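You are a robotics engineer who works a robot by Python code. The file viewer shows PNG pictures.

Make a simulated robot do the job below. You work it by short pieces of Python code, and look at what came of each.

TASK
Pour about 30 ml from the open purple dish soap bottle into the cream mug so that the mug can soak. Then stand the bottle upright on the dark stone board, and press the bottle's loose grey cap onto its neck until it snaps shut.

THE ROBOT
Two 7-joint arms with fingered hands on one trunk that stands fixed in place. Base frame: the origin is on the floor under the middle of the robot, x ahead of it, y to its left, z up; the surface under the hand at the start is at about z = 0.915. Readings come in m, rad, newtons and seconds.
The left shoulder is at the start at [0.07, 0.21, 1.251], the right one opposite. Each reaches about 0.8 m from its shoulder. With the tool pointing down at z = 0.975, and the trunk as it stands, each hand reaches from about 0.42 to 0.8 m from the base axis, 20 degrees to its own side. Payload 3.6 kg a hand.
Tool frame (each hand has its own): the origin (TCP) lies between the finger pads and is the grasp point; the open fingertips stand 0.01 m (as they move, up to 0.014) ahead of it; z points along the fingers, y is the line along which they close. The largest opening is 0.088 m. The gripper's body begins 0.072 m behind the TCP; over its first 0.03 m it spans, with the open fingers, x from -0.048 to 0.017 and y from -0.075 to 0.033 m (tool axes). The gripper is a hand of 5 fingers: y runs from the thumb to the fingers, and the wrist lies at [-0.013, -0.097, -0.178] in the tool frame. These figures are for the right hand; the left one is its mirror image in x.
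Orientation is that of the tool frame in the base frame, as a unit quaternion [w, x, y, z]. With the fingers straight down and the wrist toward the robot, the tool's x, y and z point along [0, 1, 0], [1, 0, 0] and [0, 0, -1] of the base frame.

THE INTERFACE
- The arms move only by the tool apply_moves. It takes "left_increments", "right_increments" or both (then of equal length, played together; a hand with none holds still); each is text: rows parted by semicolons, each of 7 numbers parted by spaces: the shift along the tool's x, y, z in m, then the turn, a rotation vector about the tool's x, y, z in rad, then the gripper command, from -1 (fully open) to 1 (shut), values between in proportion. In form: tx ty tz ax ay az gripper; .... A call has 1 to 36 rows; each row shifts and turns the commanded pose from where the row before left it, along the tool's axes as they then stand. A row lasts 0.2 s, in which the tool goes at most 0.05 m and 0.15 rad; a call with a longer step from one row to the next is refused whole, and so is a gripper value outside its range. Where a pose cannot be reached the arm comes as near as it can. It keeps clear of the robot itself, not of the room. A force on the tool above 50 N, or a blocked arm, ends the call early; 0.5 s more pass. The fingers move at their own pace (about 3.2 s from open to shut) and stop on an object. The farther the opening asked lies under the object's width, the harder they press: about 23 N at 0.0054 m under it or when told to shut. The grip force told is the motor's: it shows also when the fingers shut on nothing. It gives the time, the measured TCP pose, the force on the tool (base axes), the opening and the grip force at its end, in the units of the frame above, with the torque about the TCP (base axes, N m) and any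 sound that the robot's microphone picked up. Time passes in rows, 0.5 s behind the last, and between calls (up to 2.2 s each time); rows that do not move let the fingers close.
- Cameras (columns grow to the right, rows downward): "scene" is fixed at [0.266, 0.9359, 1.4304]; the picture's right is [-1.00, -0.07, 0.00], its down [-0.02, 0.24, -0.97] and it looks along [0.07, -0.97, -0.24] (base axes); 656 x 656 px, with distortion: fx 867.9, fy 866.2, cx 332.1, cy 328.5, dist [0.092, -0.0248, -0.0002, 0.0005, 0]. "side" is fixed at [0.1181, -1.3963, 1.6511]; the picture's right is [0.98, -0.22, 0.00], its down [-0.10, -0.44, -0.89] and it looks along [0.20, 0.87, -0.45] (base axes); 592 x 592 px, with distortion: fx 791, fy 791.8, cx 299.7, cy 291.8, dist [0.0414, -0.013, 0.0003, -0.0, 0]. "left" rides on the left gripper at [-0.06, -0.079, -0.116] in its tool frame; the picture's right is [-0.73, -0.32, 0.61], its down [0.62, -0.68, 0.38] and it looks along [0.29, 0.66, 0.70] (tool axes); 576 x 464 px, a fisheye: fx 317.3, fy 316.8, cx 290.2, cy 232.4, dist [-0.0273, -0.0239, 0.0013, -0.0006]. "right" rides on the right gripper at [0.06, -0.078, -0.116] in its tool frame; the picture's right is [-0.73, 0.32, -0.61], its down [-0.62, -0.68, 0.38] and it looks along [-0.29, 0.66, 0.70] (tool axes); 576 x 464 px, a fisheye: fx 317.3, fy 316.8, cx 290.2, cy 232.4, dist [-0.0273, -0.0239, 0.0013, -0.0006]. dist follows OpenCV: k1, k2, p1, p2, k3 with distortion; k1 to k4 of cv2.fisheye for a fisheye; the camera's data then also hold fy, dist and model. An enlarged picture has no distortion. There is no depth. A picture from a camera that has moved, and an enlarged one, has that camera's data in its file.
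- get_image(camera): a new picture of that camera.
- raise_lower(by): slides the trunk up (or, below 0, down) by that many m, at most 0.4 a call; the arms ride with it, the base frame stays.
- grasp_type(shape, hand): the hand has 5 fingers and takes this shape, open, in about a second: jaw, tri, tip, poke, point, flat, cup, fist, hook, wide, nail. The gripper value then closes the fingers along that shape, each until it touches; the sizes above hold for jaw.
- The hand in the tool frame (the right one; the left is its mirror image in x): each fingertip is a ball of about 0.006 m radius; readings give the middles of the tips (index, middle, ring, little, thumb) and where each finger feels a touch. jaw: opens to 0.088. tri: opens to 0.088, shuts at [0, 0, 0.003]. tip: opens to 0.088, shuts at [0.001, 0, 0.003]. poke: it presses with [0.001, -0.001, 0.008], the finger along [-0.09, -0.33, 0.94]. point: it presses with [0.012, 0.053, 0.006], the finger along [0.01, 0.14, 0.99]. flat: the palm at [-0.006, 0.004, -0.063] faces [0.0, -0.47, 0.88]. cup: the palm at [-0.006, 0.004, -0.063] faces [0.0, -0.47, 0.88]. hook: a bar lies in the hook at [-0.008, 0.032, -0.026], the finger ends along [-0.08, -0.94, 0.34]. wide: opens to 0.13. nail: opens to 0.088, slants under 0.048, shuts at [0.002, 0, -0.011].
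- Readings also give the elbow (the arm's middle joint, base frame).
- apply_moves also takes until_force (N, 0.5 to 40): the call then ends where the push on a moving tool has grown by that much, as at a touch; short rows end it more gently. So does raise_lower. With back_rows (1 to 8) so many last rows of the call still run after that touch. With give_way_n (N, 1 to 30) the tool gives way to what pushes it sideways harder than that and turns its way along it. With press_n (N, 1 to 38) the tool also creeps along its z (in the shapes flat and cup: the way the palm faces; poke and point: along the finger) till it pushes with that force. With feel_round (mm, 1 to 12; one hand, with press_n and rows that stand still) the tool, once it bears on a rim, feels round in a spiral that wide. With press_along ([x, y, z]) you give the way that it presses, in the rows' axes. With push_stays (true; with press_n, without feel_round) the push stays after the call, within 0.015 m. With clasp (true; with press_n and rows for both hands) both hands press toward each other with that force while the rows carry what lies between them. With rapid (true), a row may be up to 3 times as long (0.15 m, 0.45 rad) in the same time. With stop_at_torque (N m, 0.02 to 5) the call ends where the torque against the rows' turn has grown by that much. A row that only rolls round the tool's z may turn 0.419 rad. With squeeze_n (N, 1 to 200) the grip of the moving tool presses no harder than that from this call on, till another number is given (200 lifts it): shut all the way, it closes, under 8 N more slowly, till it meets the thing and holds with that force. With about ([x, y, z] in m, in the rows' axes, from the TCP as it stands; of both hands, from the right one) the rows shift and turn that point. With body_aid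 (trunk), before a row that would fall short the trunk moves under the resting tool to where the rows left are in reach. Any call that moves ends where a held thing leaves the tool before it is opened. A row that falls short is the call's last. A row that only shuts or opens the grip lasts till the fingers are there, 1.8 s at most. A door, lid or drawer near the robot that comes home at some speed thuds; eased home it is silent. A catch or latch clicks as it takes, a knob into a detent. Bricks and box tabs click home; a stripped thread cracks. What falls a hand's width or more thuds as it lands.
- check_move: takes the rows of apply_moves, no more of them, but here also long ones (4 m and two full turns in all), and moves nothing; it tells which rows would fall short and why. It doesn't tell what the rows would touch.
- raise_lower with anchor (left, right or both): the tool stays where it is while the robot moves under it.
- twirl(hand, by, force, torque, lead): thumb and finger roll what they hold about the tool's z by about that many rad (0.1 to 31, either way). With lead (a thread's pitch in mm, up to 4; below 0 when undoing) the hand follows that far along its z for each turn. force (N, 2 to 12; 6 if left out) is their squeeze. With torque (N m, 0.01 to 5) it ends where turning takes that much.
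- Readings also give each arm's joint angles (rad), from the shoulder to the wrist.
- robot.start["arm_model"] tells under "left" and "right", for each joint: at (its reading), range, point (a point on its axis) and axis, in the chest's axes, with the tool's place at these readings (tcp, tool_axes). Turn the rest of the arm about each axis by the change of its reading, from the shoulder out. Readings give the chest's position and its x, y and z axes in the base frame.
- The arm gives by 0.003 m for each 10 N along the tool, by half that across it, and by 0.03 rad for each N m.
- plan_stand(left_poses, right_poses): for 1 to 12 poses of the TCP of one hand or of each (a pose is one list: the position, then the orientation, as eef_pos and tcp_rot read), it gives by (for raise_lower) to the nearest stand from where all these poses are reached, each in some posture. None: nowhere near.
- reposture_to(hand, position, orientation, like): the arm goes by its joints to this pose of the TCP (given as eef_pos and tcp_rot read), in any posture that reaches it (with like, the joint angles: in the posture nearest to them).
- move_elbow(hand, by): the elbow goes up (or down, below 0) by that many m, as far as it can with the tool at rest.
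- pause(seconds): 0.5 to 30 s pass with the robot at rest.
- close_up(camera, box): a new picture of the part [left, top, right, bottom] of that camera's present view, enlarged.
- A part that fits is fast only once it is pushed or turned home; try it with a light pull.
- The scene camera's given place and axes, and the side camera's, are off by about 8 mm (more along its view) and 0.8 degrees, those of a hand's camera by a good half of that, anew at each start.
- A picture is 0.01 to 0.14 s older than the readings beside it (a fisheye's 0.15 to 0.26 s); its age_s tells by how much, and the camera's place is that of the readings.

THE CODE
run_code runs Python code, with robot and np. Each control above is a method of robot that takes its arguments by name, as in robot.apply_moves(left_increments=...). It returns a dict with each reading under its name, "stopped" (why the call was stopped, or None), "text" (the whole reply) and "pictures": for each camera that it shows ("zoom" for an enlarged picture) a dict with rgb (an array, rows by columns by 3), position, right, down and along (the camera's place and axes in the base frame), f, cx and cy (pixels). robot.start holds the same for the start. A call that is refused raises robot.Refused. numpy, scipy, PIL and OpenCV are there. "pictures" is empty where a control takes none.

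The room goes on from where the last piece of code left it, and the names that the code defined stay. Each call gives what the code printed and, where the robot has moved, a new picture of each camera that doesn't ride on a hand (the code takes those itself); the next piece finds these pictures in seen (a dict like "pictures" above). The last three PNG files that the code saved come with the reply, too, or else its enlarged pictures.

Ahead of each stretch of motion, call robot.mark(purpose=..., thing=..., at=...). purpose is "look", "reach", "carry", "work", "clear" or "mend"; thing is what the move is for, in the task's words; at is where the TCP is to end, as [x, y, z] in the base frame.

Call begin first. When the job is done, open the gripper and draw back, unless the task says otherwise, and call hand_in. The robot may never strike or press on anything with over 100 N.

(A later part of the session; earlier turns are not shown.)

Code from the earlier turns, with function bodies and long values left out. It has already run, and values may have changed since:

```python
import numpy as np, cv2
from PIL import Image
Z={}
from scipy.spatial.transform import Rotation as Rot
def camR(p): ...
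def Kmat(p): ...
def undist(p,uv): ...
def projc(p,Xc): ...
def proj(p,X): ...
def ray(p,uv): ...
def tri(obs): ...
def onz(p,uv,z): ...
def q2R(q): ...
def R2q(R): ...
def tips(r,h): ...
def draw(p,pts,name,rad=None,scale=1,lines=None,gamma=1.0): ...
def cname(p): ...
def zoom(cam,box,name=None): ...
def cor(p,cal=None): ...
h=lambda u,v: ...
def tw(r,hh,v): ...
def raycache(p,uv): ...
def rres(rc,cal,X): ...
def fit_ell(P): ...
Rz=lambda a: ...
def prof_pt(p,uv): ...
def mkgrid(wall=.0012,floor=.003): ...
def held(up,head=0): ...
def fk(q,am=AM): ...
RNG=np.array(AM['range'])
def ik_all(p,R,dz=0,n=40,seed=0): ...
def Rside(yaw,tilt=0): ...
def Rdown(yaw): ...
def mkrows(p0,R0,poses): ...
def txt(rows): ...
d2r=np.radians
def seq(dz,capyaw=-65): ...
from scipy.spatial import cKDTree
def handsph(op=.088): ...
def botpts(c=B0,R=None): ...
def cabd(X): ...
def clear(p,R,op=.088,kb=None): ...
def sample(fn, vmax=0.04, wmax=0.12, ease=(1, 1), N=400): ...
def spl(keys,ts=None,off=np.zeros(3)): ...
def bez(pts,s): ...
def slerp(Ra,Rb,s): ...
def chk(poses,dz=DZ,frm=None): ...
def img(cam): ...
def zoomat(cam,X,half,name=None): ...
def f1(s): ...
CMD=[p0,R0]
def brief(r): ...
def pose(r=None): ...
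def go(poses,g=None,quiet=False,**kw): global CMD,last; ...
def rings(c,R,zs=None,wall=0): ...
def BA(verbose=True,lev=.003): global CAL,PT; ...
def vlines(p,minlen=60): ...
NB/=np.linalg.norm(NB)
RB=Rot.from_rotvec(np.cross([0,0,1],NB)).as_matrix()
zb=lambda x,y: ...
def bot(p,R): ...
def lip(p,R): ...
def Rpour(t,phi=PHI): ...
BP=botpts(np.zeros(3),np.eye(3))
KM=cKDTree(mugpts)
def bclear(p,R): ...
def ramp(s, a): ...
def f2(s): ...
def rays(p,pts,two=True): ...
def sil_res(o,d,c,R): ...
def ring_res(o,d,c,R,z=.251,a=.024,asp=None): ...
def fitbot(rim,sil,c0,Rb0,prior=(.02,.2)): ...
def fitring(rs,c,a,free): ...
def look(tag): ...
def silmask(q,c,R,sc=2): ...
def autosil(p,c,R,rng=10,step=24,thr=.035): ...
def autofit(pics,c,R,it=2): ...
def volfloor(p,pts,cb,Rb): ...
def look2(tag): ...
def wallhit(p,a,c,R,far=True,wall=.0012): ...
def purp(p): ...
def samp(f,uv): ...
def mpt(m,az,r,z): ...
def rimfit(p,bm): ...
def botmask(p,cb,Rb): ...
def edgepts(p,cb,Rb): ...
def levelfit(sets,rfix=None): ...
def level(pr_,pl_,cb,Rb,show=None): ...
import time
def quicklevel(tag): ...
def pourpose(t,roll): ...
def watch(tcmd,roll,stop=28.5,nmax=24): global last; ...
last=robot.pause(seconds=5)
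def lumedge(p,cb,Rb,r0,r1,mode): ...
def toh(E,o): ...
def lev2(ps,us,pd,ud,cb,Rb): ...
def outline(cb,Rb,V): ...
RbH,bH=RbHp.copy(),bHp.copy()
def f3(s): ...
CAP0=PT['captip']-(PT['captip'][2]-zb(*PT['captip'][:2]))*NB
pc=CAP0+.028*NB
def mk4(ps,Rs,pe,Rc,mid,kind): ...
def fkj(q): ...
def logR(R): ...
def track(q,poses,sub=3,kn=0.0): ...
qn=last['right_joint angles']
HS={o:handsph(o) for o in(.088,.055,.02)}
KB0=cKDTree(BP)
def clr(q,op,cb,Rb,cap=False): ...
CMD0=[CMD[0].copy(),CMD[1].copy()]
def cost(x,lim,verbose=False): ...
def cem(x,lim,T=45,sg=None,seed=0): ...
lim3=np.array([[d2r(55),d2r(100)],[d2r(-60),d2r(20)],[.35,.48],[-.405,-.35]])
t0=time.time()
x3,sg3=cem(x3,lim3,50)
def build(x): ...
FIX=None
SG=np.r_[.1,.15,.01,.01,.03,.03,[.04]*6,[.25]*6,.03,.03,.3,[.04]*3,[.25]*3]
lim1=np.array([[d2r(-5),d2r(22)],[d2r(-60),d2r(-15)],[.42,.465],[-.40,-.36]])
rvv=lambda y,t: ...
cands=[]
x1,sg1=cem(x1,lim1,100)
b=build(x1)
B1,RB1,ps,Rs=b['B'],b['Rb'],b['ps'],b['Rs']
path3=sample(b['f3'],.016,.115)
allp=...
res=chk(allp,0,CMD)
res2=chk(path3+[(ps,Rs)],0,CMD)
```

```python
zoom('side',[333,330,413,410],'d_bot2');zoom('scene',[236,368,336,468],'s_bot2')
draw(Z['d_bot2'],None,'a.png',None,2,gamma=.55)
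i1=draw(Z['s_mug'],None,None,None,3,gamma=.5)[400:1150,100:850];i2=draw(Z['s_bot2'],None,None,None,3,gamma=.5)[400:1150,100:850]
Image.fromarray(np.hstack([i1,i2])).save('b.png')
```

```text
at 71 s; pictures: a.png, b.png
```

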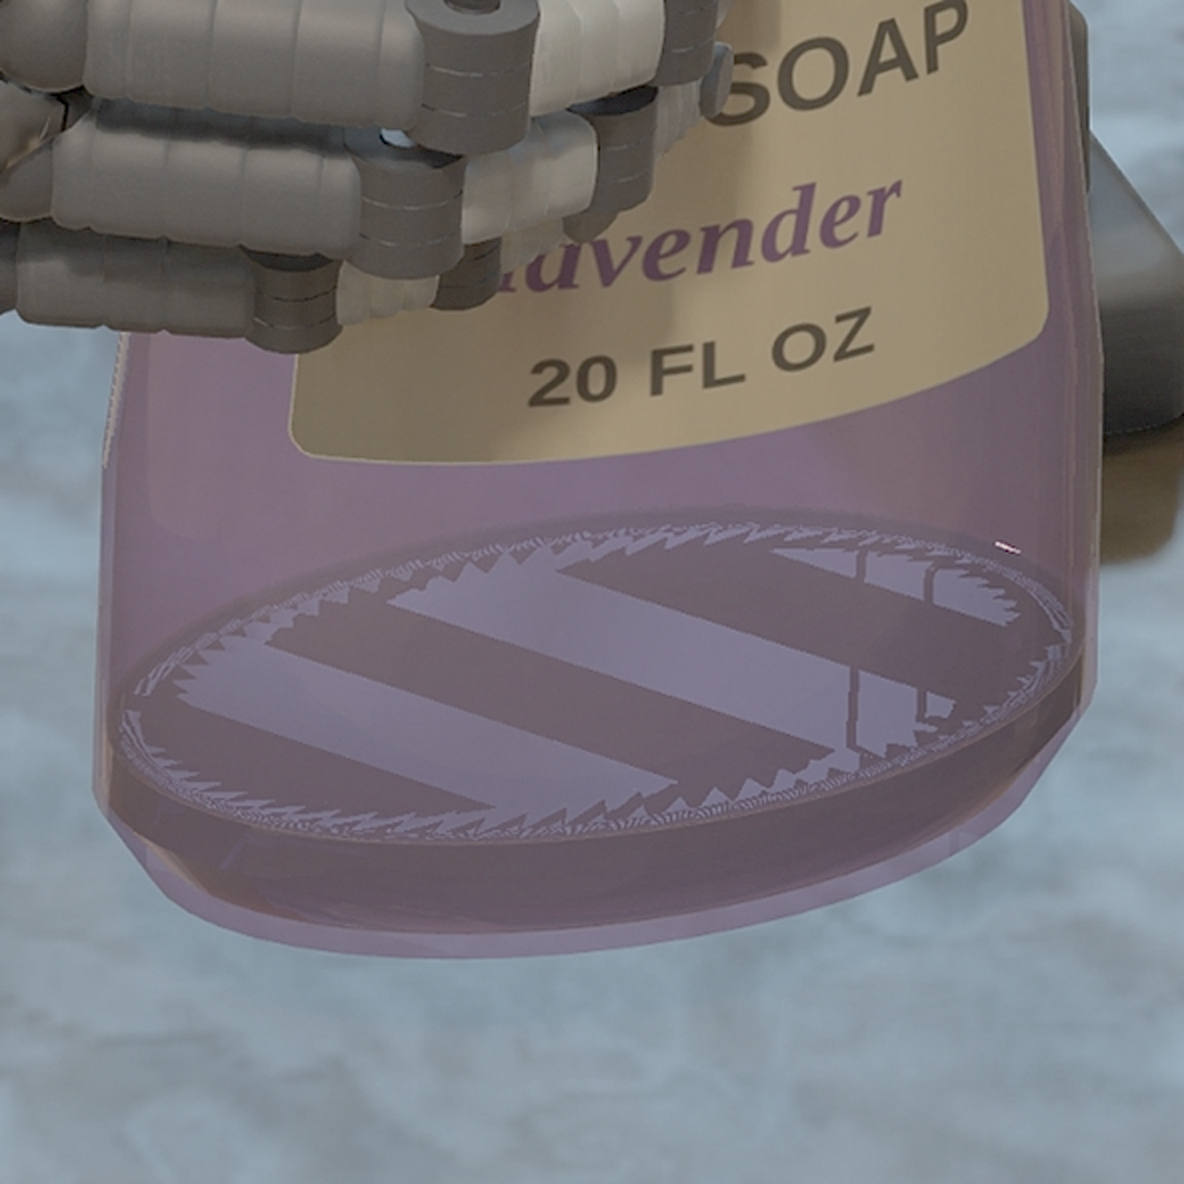

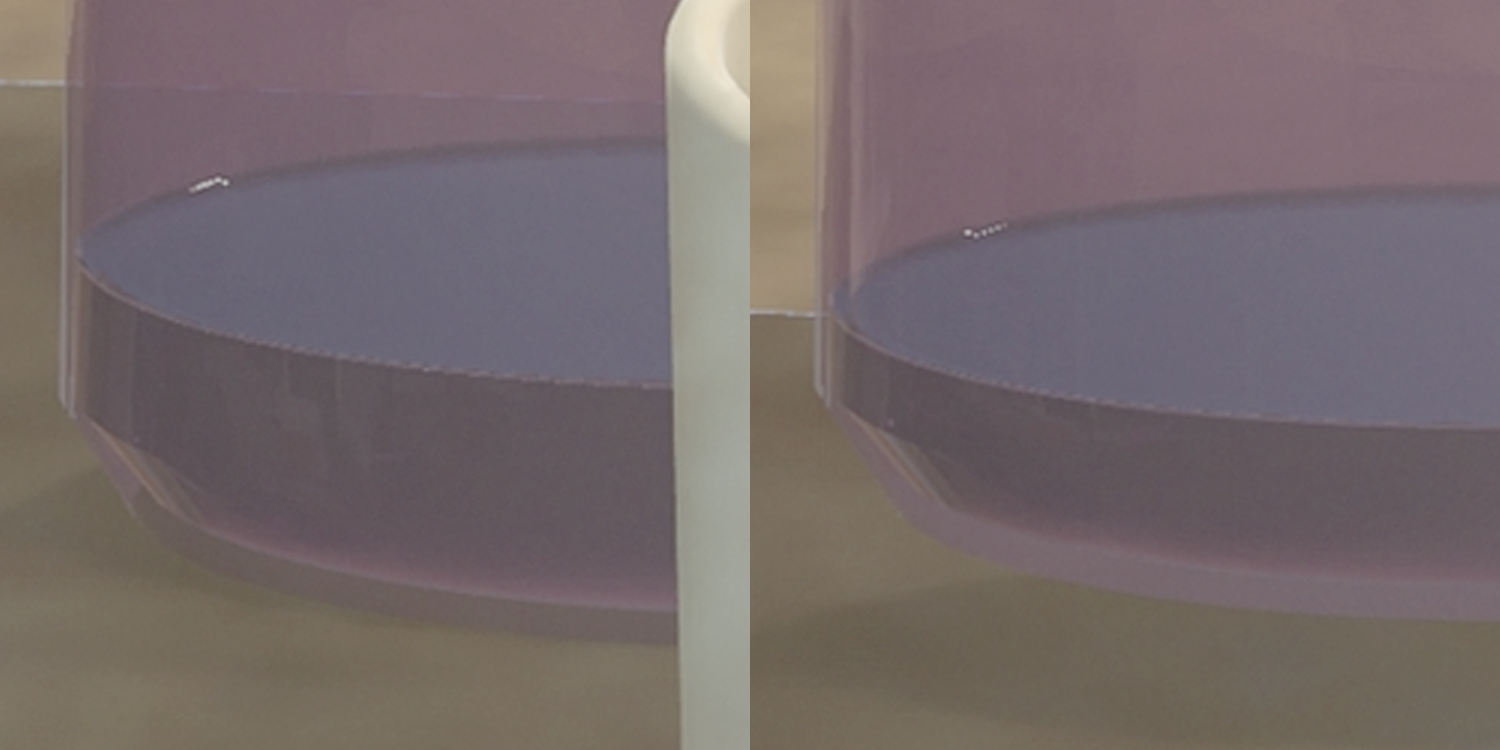

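```python
a,Ra=CMD
Rs=Rot.from_rotvec(d2r([1.0,-.3,0])).as_matrix()@Ra
robot.mark(purpose='carry',thing='purple dish soap bottle',at=[float(v) for v in ps])
r=go([(a-[0,0,.004],slerp(Ra,Rs,.5)),(a-[0,0,.008],Rs),(a-[0,0,.011],Rs),(a-[0,0,.0125],Rs),(a-[0,0,.0138],Rs),(a-[0,0,.015],Rs)],1,until_force=3.5)
zoom('scene',[195,260,370,435],'s_dn');zoom('side',[285,233,460,408],'d_dn');Z['r_dn']=img('right')
cU2,RU2=autofit([Z['s_dn'],Z['d_dn'],Z['r_dn']],B1,RB1,it=3)
print(cU2-B1,np.degrees(Rot.from_matrix(RU2@RB1.T).as_rotvec()))
for nm,f in(('s_dn','a'),('d_dn','b')): draw(cor(Z[nm]),None,f+'.png',None,1,rings(cU2,RU2,[.045,.251]),gamma=.6)
```

```text
t: 72.6
right_eef_pos: [0.4513, -0.3936, 1.0595]
right_tcp_rot: [-0.019, 0.718, 0.036, 0.694]
right_force: [0.4, 0.1, 1.2]
right_wrist_torque: [-0.04, -0.05, 0.02]
right_opening: 0.0387
right_gripper_force: 22.7
right_shape: jaw
right_fingertips: [[0.0049, 0.0269, 0.0025], [-0.0093, 0.0273, 0.0028], [-0.0226, 0.0272, -0.0003], [-0.0354, 0.026, -0.0097], [0.0, -0.0306, 0.0019]]
right_touch: [[0.0046, 0.0232, 0.0026], [-0.0094, 0.0226, 0.0028], [-0.0233, 0.0232, 0.0007], [-0.0359, 0.022, -0.0085], [-0.0002, -0.0265, 0.0022]]
right_joint angles: [-0.279, 0.867, -0.48, 1.85, 2.009, 1.168, 0.389]
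right_elbow: [0.0375, -0.4368, 1.1879]
right joints allow a turn about the tool's z of: [1.047, -4.014]
chest position: [0.0006, -0.0022, 1.3939]
stopped in row 6 (right hand): the force on the tool changed by as much as was asked; the commanded pose now lies on the row's line, as far along as the tool got
stopped stopped in row 6 (right hand): the force on the tool changed by as much as was asked; the commanded pose now lies on the row's line, as far along as the tool got err mm [ 0.7 -0.1  2.2] deg [-0.37 -0.18 -0.08]
n 154 med res mm 0.32 tilt 0.86
[-0.0004  0.0007 -0.001 ] [ 0.1889  0.2643 -0.2259]
at 73 s; pictures: scene, side, a.png, b.png
```

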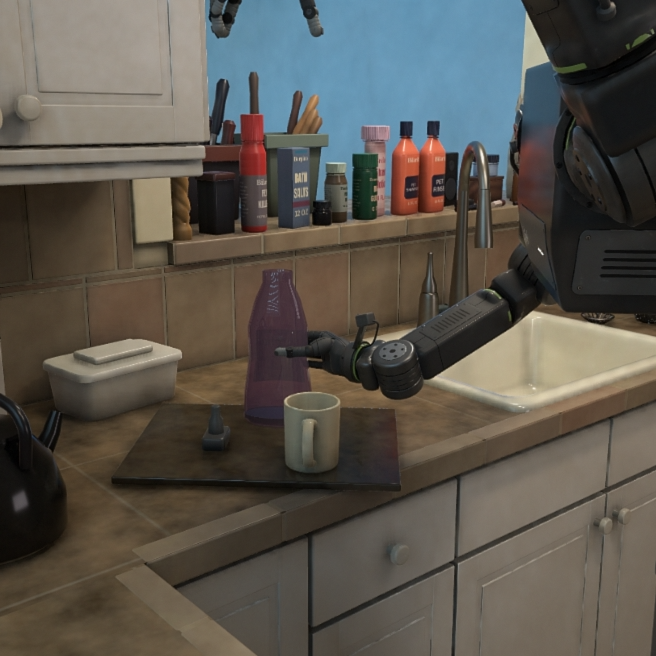

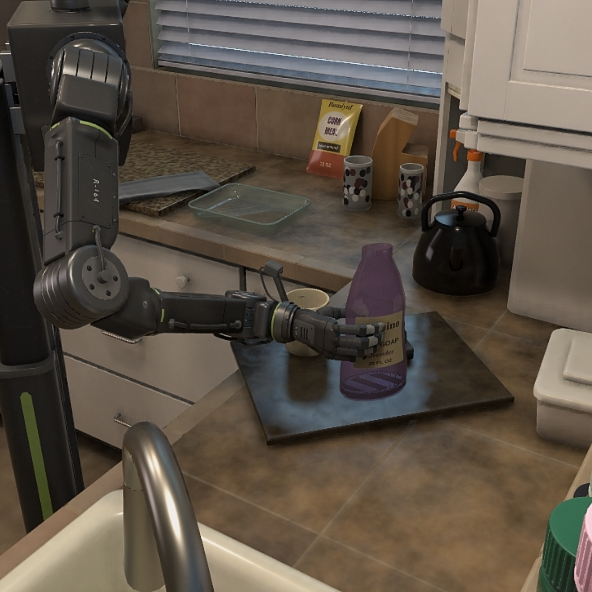

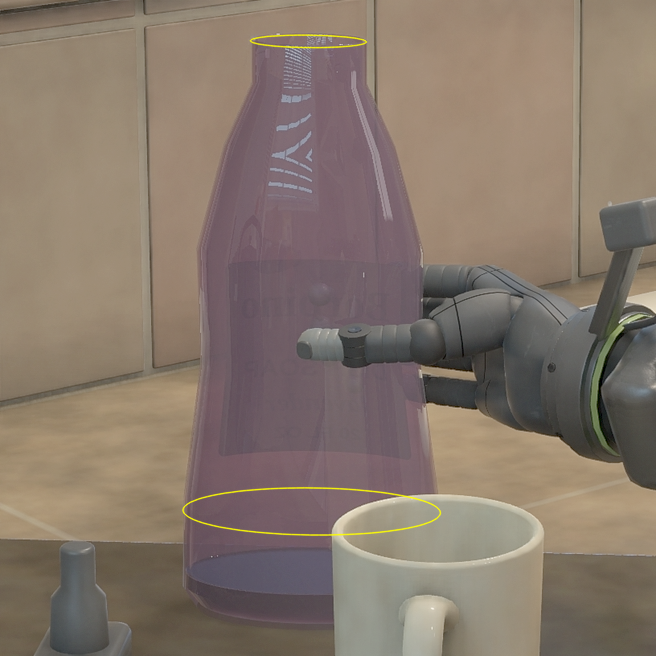

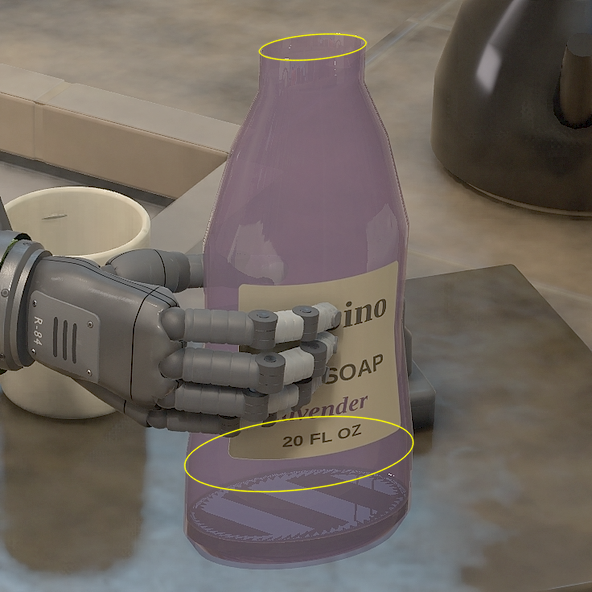

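```python
CMD=[a-[0,0,.0138],Rs];ps=CMD[0].copy();B1=np.array([cU2[0],cU2[1],zb(*cU2[:2])]);FIX=(B1,RB1,ps,Rs);qn=last['right_joint angles']
def cost(x,lim,verbose=False):
    b=build(x);B_=[b['f4'](s) for s in np.r_[.02,.04,.06,.08,.1,.125,.15,.175,np.linspace(.2,1,17)]]+[(pc,b['Rc'])];C=[b['f5'](s) for s in np.linspace(0,1,13)[1:]]+[(b['N']+.01*NB,b['Rn'])]
    Q,E=track(qn,B_+C,1,.1);n2=len(B_)
    c=300*np.maximum(0,E-.004).sum();mg=np.minimum(Q-RNG[:,0],RNG[:,1]-Q).min(1);c+=20*np.maximum(0,.12-mg).sum()
    cl=np.array([clr(Q[i],.088 if i<17 else(.055 if i<n2 else .02),b['B'],b['Rb'],n2<=i<len(Q)-3) for i in range(len(Q)-1)]);cl=np.minimum(cl,.2)
    need=np.tile([.03,.03,.05,.02],(len(cl),1));need[:6,0]=[.012,.016,.018,.02,.024,.028];need[-1,0]=0
    c+=200*np.maximum(0,need-cl).sum();dq=np.linalg.norm(np.diff(Q,axis=0),axis=1);P=np.array([k[0] for k in B_+C])
    rot=sum(np.linalg.norm(logR(u[1].T@v[1])) for u,v in zip(B_[:-1],B_[1:]))
    c+=.5*dq.sum()+1.0*(dq**2).sum()+5*np.linalg.norm(np.diff(P,axis=0),axis=1).sum()+1.5*rot
    if verbose: print('cost',c,'E',E.max(),'margin',mg.min(),'clear',cl[:,0],cl.min(0),'dq',dq.sum(),dq.max(),'rot',np.degrees(rot),np.degrees(x[:2]))
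    return c
lim1[0]=[x1[0],x1[0]];lim1[1]=[d2r(-45),d2r(-20)];cost(x1,lim1,True)
x2,_=cem(x1,lim1,70,SG*.5,1);cost(x2,lim1,True)
b=build(x2);path4=sample(b['f4'],.028,.13);Q,E=track(qn,path4,3,.1)
for (p,R),q in zip(path4,Q): print(np.round(p,3),np.round(R[:,2],2),np.round(q,2),np.round(clr(q,.088,B1,RB1),3))
print(len(path4),chk(path4+[(pc,b['Rc'])],0,CMD))
```

```text
cost 36.24873031893371 E 0.02036857592733291 margin 0.08905978447878615 clear [0.0114 0.0136 0.0143 0.015  0.0156 0.0171 0.0195 0.0221 0.0267 0.0336 0.0353 0.0364 0.0285 0.028  0.0308 0.0301 0.0299 0.0355 0.0391 0.0282 0.0294
 0.0404 0.0437 0.044  0.0443 0.0438 0.044  0.0475 0.054  0.0582 0.0564 0.0473 0.0421 0.0391 0.0347 0.0275 0.0521 0.0355] [0.0114 0.0417 0.0585 0.2   ] dq 9.60862898978121 0.5936330581394037 rot 174.10257574401143 [  3.2936 -25.3311]
gens 62 19.063426924585407
cost 19.063426924585407 E 0.0049331280346415944 margin 0.10489927777315255 clear [0.0141 0.0165 0.0185 0.0209 0.0239 0.0283 0.0315 0.0304 0.0301 0.0301 0.0304 0.0326 0.0322 0.0304 0.0329 0.0326 0.0337 0.0402 0.0404 0.0295 0.0328
 0.0417 0.0442 0.0437 0.0441 0.0433 0.0429 0.0443 0.0483 0.0493 0.0457 0.0358 0.0329 0.0336 0.0325 0.0272 0.052  0.0355] [0.0141 0.0413 0.056  0.2   ] dq 9.761419913674812 0.557653688400135 rot 179.14232223324808 [  3.2936 -26.3334]
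[ 0.443 -0.394  1.052] [ 0.99  0.11 -0.03] [-0.3   0.88 -0.49  1.82  1.96  1.14  0.47] [0.012 0.056 0.286 0.223]
[ 0.432 -0.397  1.045] [0.98 0.19 0.  ] [-0.33  0.92 -0.51  1.77  1.86  1.11  0.62] [0.016 0.074 0.296 0.232]
[ 0.421 -0.402  1.042] [0.95 0.31 0.04] [-0.36  0.98 -0.54  1.71  1.71  1.08  0.82] [0.019 0.077 0.3   0.243]
[ 0.414 -0.407  1.045] [0.9  0.42 0.08] [-0.37  1.04 -0.57  1.65  1.57  1.08  1.01] [0.021 0.083 0.298 0.253]
[ 0.408 -0.411  1.052] [0.84 0.52 0.11] [-0.35  1.1  -0.6   1.59  1.43  1.09  1.18] [0.025 0.091 0.292 0.261]
[ 0.405 -0.416  1.061] [0.77 0.62 0.13] [-0.33  1.14 -0.64  1.52  1.3   1.12  1.34] [0.029 0.101 0.282 0.268]
[ 0.403 -0.42   1.073] [0.69 0.71 0.14] [-0.29  1.19 -0.67  1.46  1.16  1.16  1.49] [0.031 0.112 0.269 0.274]
[ 0.403 -0.424  1.087] [0.59 0.79 0.15] [-0.24  1.22 -0.7   1.39  1.04  1.2   1.62] [0.03  0.125 0.254 0.278]
[ 0.404 -0.427  1.104] [0.49 0.86 0.14] [-0.19  1.25 -0.71  1.34  0.91  1.24  1.74] [0.03  0.139 0.235 0.282]
[ 0.407 -0.43   1.125] [0.38 0.92 0.12] [-0.13  1.29 -0.71  1.3   0.78  1.27  1.85] [0.03    inf 0.212 0.285]
[ 0.414 -0.43   1.151] [0.28 0.96 0.07] [-0.07  1.33 -0.7   1.28  0.67  1.29  1.94] [0.031   inf 0.185 0.29 ]
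[ 0.422 -0.427  1.176] [ 0.21  0.98 -0.  ] [-0.02  1.39 -0.68  1.3   0.58  1.27  1.99] [0.029   inf 0.157 0.295]
[ 0.433 -0.421  1.2  ] [ 0.17  0.98 -0.1 ] [ 0.02  1.47 -0.66  1.37  0.53  1.2   2.01] [0.033   inf 0.13  0.299]
[ 0.447 -0.412  1.22 ] [ 0.18  0.96 -0.21] [ 0.03  1.57 -0.65  1.47  0.53  1.07  1.98] [0.032   inf 0.105 0.303]
[ 0.459 -0.401  1.232] [ 0.22  0.92 -0.33] [ 0.04  1.67 -0.64  1.59  0.57  0.91  1.91] [0.03    inf 0.087 0.303]
[ 0.469 -0.391  1.238] [ 0.27  0.86 -0.43] [ 0.06  1.74 -0.65  1.69  0.62  0.75  1.84] [0.032   inf 0.073 0.301]
[ 0.479 -0.381  1.239] [ 0.31  0.79 -0.52] [ 0.1   1.79 -0.65  1.8   0.67  0.57  1.75] [0.033   inf 0.064 0.299]
[ 0.487 -0.372  1.237] [ 0.35  0.71 -0.61] [ 0.15  1.8  -0.65  1.89  0.73  0.36  1.66] [0.033   inf 0.06  0.299]
[ 0.495 -0.362  1.231] [ 0.37  0.62 -0.69] [ 0.25  1.76 -0.67  1.98  0.77  0.13  1.54] [0.032   inf 0.062 0.3  ]
[ 0.502 -0.353  1.222] [ 0.39  0.52 -0.76] [ 0.52  1.68 -0.85  2.05  0.73 -0.14  1.49] [0.034   inf 0.069 0.303]
[ 0.509 -0.343  1.21 ] [ 0.39  0.42 -0.82] [ 0.59  1.61 -0.88  2.1   0.59 -0.37  1.55] [0.038   inf 0.076 0.303]
[ 0.516 -0.334  1.194] [ 0.38  0.31 -0.87] [ 0.61  1.51 -0.86  2.13  0.53 -0.61  1.53] [0.041   inf 0.087 0.301]
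[ 0.522 -0.324  1.173] [ 0.35  0.2  -0.92] [ 0.63  1.38 -0.87  2.14  0.47 -0.84  1.48] [0.037   inf 0.103 0.293]
[ 0.527 -0.315  1.148] [ 0.3   0.1  -0.95] [ 0.66  1.26 -0.9   2.11  0.41 -1.03  1.43] [0.029 0.126 0.122 0.281]
[ 0.531 -0.308  1.122] [ 0.24  0.03 -0.97] [ 0.68  1.15 -0.94  2.06  0.37 -1.17  1.4 ] [0.032 0.107 0.138 0.267]
[ 0.533 -0.301  1.096] [ 0.18 -0.01 -0.98] [ 0.69  1.06 -0.98  2.    0.35 -1.25  1.38] [0.041 0.089 0.151 0.253]
[ 0.535 -0.296  1.07 ] [ 0.11 -0.03 -0.99] [ 0.71  0.99 -1.03  1.92  0.35 -1.29  1.37] [0.043 0.075 0.165 0.24 ]
[ 0.536 -0.291  1.043] [ 0.05 -0.03 -1.  ] [ 0.72  0.94 -1.06  1.84  0.37 -1.29  1.37] [0.044 0.066 0.173 0.229]
[ 0.536 -0.289  1.024] [ 0.02 -0.02 -1.  ] [ 0.72  0.91 -1.09  1.78  0.38 -1.28  1.37] [0.044 0.065 0.178 0.222]
[ 0.536 -0.289  1.015] [ 0.01 -0.02 -1.  ] [ 0.72  0.9  -1.1   1.75  0.38 -1.26  1.38] [0.044 0.064 0.182 0.22 ]
30 every row is in reach
at 73 s; pictures: scene, side
```

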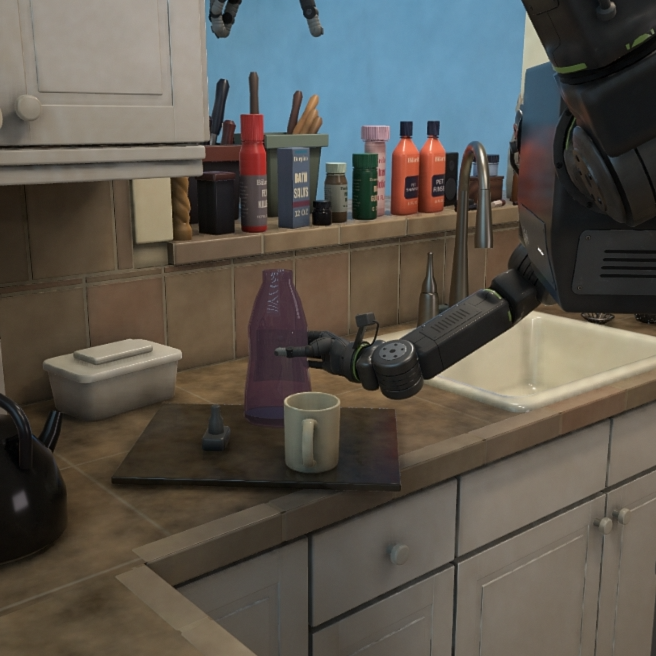

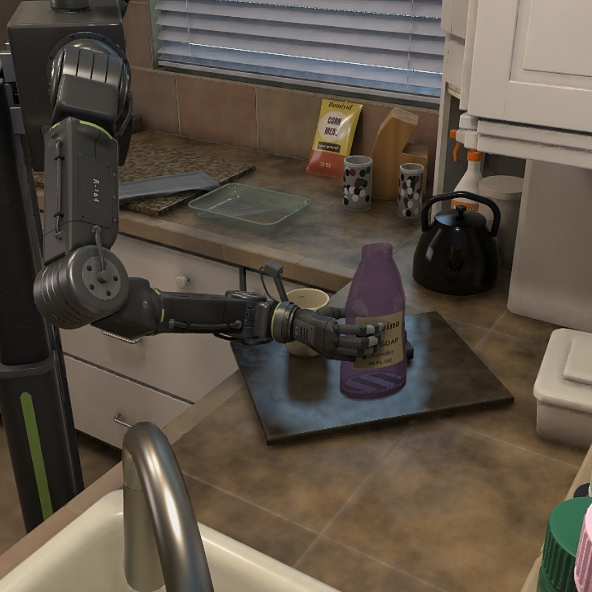

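```python
cost_old=cost
def cost(x,lim,verbose=False):
    b=build(x);ps_=[b['f4'](s) for s in(.03,.06,.1,.15,.2,.25,.3,.35)]
    return cost_old(x,lim,verbose)+100*sum(max(0,ps[2]-p[2]) for p,R in ps_)+10*sum(max(0,R[2,2]+.03) for p,R in ps_)
x2b=x2.copy();x2b[5]=.01
x3_,_=cem(x2b,lim1,80,SG*.5,2);cost(x3_,lim1,True)
b=build(x3_);path4=sample(b['f4'],.028,.13);Q,E=track(qn,path4,3,.1)
for (p,R),q in zip(path4,Q): print(np.round(p,3),np.round(R[:,2],2),np.round(q,2),np.round(clr(q,.088,B1,RB1),3))
print(len(path4),chk(path4+[(pc,b['Rc'])]+[b['f5'](s) for s in(.3,.55,.8,1)]+[(b['N'],b['Rn'])],0,CMD))
```

```text
gens 68 20.45651218706267
cost 18.478031886327706 E 0.003784011625563413 margin 0.10739716648366482 clear [0.0145 0.0174 0.0196 0.0222 0.0251 0.0286 0.0317 0.0335 0.0335 0.0305 0.0372 0.0386 0.0325 0.0327 0.0357 0.0321 0.0319 0.0426 0.0452 0.032  0.033
 0.0418 0.0439 0.0435 0.044  0.0431 0.0429 0.0448 0.048  0.0485 0.0448 0.0347 0.0319 0.033  0.0322 0.0272 0.052  0.0355] [0.0145 0.0412 0.0507 0.2   ] dq 9.75360785384047 0.5330622999357802 rot 182.61979015574548 [  3.2936 -26.7037]
[ 0.442 -0.395  1.058] [ 0.99  0.12 -0.03] [-0.31  0.89 -0.49  1.84  1.97  1.15  0.45] [0.013 0.059 0.281 0.227]
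[ 0.43  -0.397  1.06 ] [ 0.98  0.19 -0.01] [-0.36  0.96 -0.49  1.83  1.88  1.13  0.56] [0.017 0.077 0.282 0.239]
[ 0.419 -0.401  1.065] [0.95 0.3  0.02] [-0.41  1.04 -0.5   1.8   1.75  1.12  0.71] [0.019 0.082 0.278 0.253]
[ 0.412 -0.406  1.073] [0.91 0.41 0.03] [-0.43  1.11 -0.52  1.76  1.62  1.11  0.85] [0.022 0.089 0.271 0.265]
[ 0.407 -0.41   1.081] [0.86 0.51 0.04] [-0.44  1.18 -0.54  1.71  1.5   1.12  0.99] [0.025 0.098 0.261 0.274]
[ 0.404 -0.414  1.091] [0.79 0.61 0.04] [-0.43  1.24 -0.56  1.66  1.38  1.14  1.11] [0.028 0.108 0.25  0.281]
[ 0.403 -0.418  1.102] [0.72 0.7  0.03] [-0.41  1.29 -0.58  1.6   1.26  1.17  1.22] [0.031 0.119 0.238 0.287]
[ 0.403 -0.421  1.114] [0.64 0.77 0.02] [-0.37  1.33 -0.59  1.54  1.13  1.19  1.33] [0.033 0.131 0.224 0.29 ]
[ 0.404 -0.424  1.127] [ 0.55  0.84 -0.01] [-0.33  1.36 -0.6   1.48  1.    1.22  1.43] [0.033   inf 0.209 0.293]
[ 0.407 -0.427  1.142] [ 0.45  0.89 -0.05] [-0.28  1.39 -0.59  1.43  0.87  1.24  1.53] [0.034   inf 0.193 0.295]
[ 0.411 -0.428  1.159] [ 0.36  0.93 -0.1 ] [-0.21  1.41 -0.58  1.37  0.73  1.26  1.62] [0.031   inf 0.175 0.296]
[ 0.418 -0.428  1.178] [ 0.26  0.95 -0.16] [-0.13  1.43 -0.57  1.33  0.58  1.27  1.72] [0.031   inf 0.154 0.298]
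[ 0.428 -0.426  1.201] [ 0.19  0.95 -0.25] [-0.05  1.46 -0.54  1.32  0.43  1.26  1.81] [0.04    inf 0.129 0.299]
[ 0.442 -0.419  1.223] [ 0.15  0.93 -0.34] [ 0.02  1.5  -0.52  1.36  0.33  1.19  1.87] [0.037   inf 0.104 0.301]
[ 0.458 -0.407  1.241] [ 0.17  0.88 -0.45] [ 0.03  1.59 -0.5   1.47  0.32  1.03  1.87] [0.032   inf 0.08  0.303]
[ 0.472 -0.395  1.249] [ 0.23  0.82 -0.53] [ 0.04  1.69 -0.52  1.6   0.39  0.85  1.8 ] [0.033   inf 0.062 0.302]
[ 0.483 -0.383  1.25 ] [ 0.29  0.74 -0.6 ] [ 0.08  1.75 -0.56  1.73  0.48  0.65  1.72] [0.036   inf 0.052 0.301]
[ 0.493 -0.372  1.246] [ 0.35  0.67 -0.66] [ 0.13  1.77 -0.58  1.84  0.55  0.43  1.64] [0.033   inf 0.05  0.3  ]
[ 0.501 -0.361  1.239] [ 0.39  0.58 -0.72] [ 0.22  1.75 -0.61  1.94  0.61  0.19  1.54] [0.031   inf 0.054 0.301]
[ 0.509 -0.351  1.228] [ 0.42  0.48 -0.77] [ 0.48  1.67 -0.8   2.03  0.62 -0.08  1.46] [0.033   inf 0.063 0.303]
[ 0.516 -0.341  1.214] [ 0.43  0.39 -0.82] [ 0.6   1.59 -0.89  2.09  0.47 -0.34  1.57] [0.039   inf 0.072 0.303]
[ 0.522 -0.331  1.196] [ 0.42  0.29 -0.86] [ 0.62  1.5  -0.88  2.13  0.42 -0.59  1.56] [0.043   inf 0.084 0.3  ]
[ 0.527 -0.321  1.174] [ 0.39  0.19 -0.9 ] [ 0.64  1.37 -0.89  2.14  0.38 -0.82  1.52] [0.04    inf 0.101 0.293]
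[ 0.531 -0.313  1.149] [ 0.34  0.1  -0.94] [ 0.66  1.25 -0.92  2.11  0.35 -1.02  1.49] [0.031 0.127 0.122 0.28 ]
[ 0.534 -0.305  1.123] [ 0.28  0.04 -0.96] [ 0.68  1.15 -0.96  2.06  0.33 -1.15  1.45] [0.033 0.108 0.14  0.266]
[ 0.536 -0.299  1.096] [ 0.2   0.   -0.98] [ 0.7   1.06 -1.    2.    0.33 -1.24  1.43] [0.041 0.09  0.153 0.252]
[ 0.537 -0.295  1.07 ] [ 0.13 -0.02 -0.99] [ 0.71  0.99 -1.03  1.92  0.34 -1.28  1.41] [0.043 0.076 0.166 0.24 ]
[ 0.537 -0.291  1.043] [ 0.06 -0.02 -1.  ] [ 0.72  0.94 -1.07  1.84  0.37 -1.29  1.39] [0.044 0.067 0.174 0.229]
[ 0.536 -0.289  1.024] [ 0.02 -0.02 -1.  ] [ 0.73  0.91 -1.1   1.78  0.39 -1.28  1.38] [0.044 0.065 0.179 0.222]
[ 0.536 -0.289  1.015] [ 0.01 -0.02 -1.  ] [ 0.73  0.9  -1.12  1.75  0.38 -1.26  1.39] [0.044 0.065 0.183 0.22 ]
30 every row is in reach
at 73 s; pictures: scene, side
```

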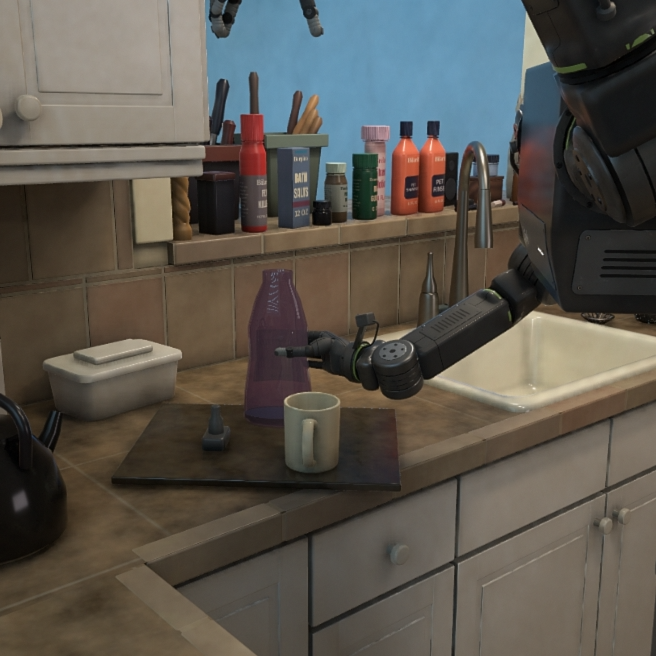

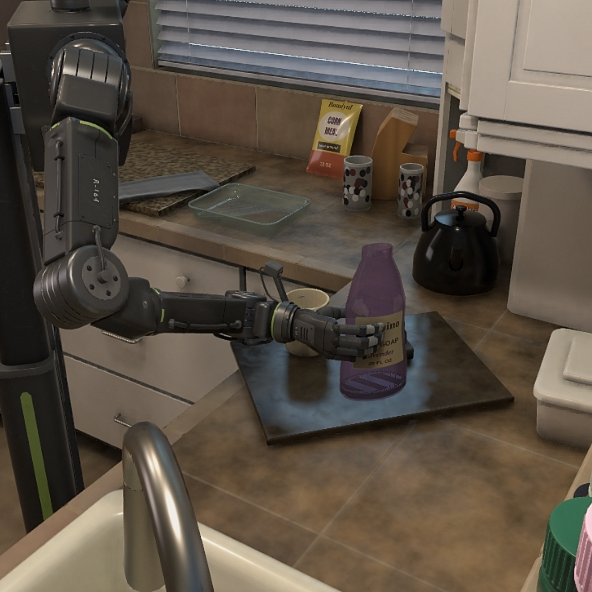

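```python
robot.mark(purpose='clear',thing='purple dish soap bottle',at=[float(v) for v in ps])
r=go([(CMD[0],CMD[1])],-1,quiet=True);print(r['right_opening'],r['right_force'],r.get('right_touch'))
zoom('scene',[195,260,370,435],'s_rel');zoom('side',[285,233,460,408],'d_rel');Z['r_rel']=img('right')
cU3,RU3=autofit([Z['s_rel'],Z['d_rel'],Z['r_rel']],B1,RB1,it=2);print(cU3-B1,np.degrees(Rot.from_matrix(RU3@RB1.T).as_rotvec()))
if r['right_opening']>.084 and np.linalg.norm(cU3-B1)<.004:
    robot.mark(purpose='reach',thing='grey cap',at=[float(v) for v in pc])
    r=go([(p,R,float(np.interp(i,[21,29],[-1,-.25]))) for i,(p,R) in enumerate(path4)])
    Z['r_c0']=img('right');draw(cor(Z['r_c0']),np.r_[tips(r,'right'),[PT['captip']]],'a.png',.006,2,rings(B1,RB1),gamma=.7)
    zoomat('scene',CAP0+[0,0,.05],45,'s_c0');draw(cor(Z['s_c0']),np.r_[tips(r,'right'),[PT['captip']]],'b.png',.006,2,gamma=.6)
    zoomat('left',CAP0+[0,0,.05],35,'l_c0');draw(cor(Z['l_c0']),np.r_[tips(r,'right'),[PT['captip']]],'c.png',.006,2,gamma=.6)
```

```text
stopped None err mm [ 0.4 -0.2  0.9] deg [-0.29 -0.09 -0.  ]
0.0829 [-0.5, 0.0, 0.4] None
n 152 med res mm 0.31 tilt 1.32
[-0.0001  0.0001 -0.0004] [-0.1985 -0.0017  0.2617]
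at 75 s; pictures: scene, side, 248_zoom.png, 249_zoom.png
```

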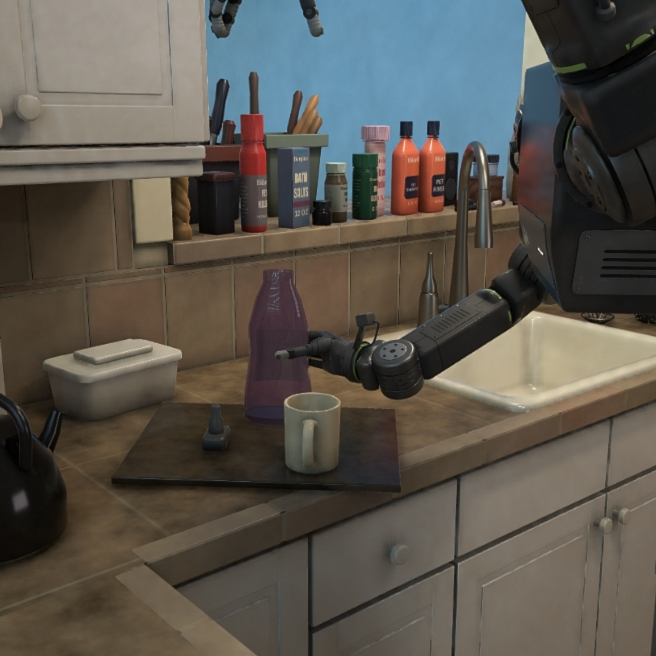

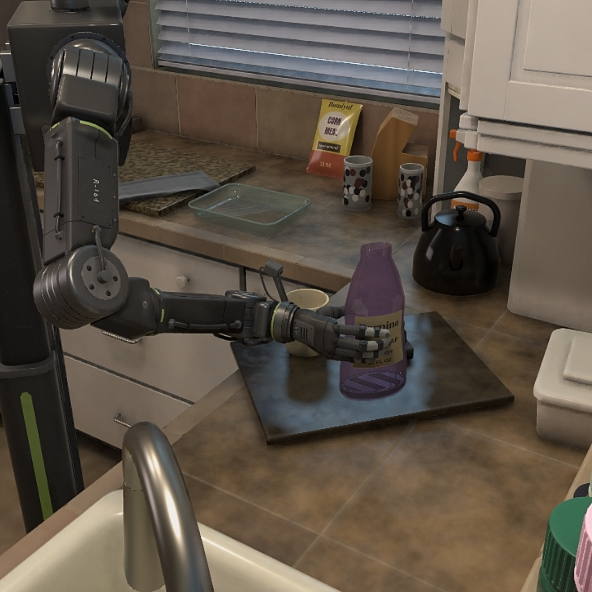

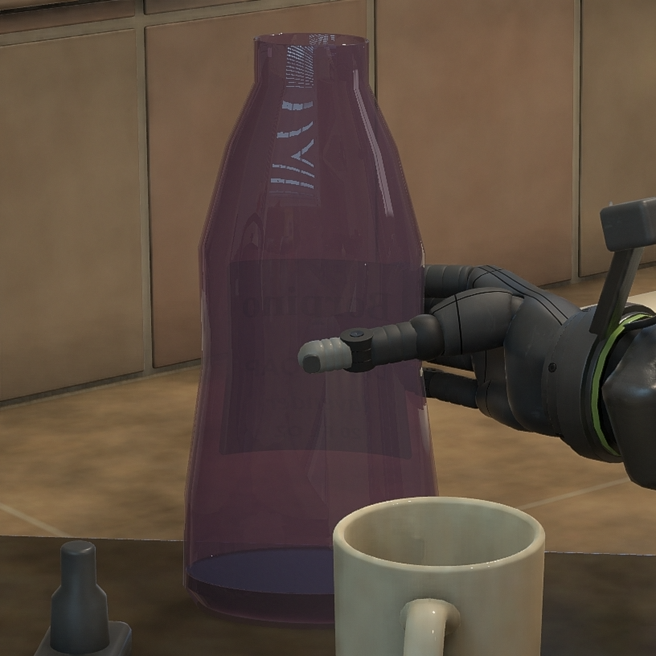

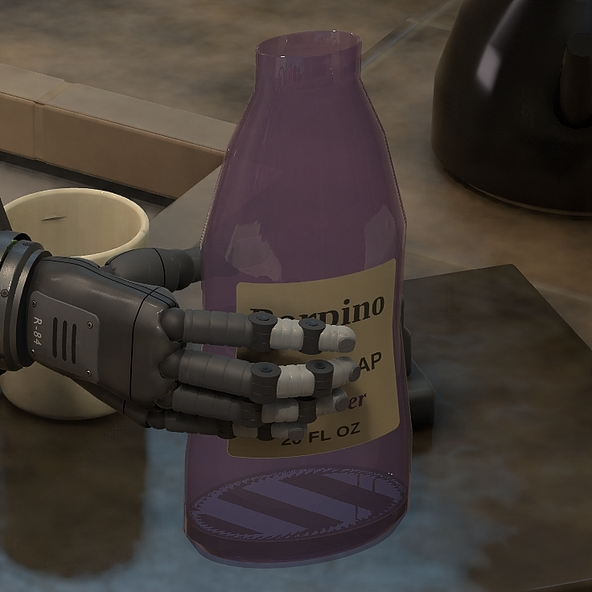

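```python
res=chk(path4+[(pc,b['Rc'])],0,CMD);print(res)
if res.startswith('every'):
    robot.mark(purpose='reach',thing='grey cap',at=[float(v) for v in pc])
    r=go([(p,R,float(np.interp(i,[21,29],[-1,-.25]))) for i,(p,R) in enumerate(path4)])
    Z['r_c0']=img('right');draw(cor(Z['r_c0']),np.r_[tips(r,'right'),[PT['captip']]],'a.png',.006,2,rings(B1,RB1),gamma=.7)
    zoomat('scene',CAP0+[0,0,.05],45,'s_c0');draw(cor(Z['s_c0']),np.r_[tips(r,'right'),[PT['captip']]],'b.png',.006,2,gamma=.6)
    zoomat('left',CAP0+[0,0,.05],35,'l_c0');draw(cor(Z['l_c0']),np.r_[tips(r,'right'),[PT['captip']]],'c.png',.006,2,gamma=.6)
```

```text
every row is in reach
t: 81.4
right_eef_pos: [0.5371, -0.2894, 1.0135]
right_tcp_rot: [0.012, 0.852, 0.524, 0.001]
right_force: [-1.3, 0.4, -0.1]
right_wrist_torque: [-0.01, -0.01, -0.01]
right_opening: 0.0529
right_gripper_force: 0.2
right_shape: jaw
right_fingertips: [[0.0046, 0.0338, 0.0039], [-0.0081, 0.0316, 0.0032], [-0.0224, 0.0336, 0.0008], [-0.0362, 0.0344, -0.0101], [-0.0002, -0.0288, 0.0027]]
right_joint angles: [0.731, 0.909, -1.126, 1.768, 0.375, -1.265, 1.405]
right_elbow: [0.2233, -0.4373, 1.2471]
right joints allow a turn about the tool's z of: [0.175, -2.443]
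chest position: [0.0033, -0.002, 1.3954]
stopped None err mm [ 0.9 -0.7 -1.1] deg [-0.14 -0.2  -0.11]
at 81 s; pictures: scene, side, a.png, b.png, c.png
```

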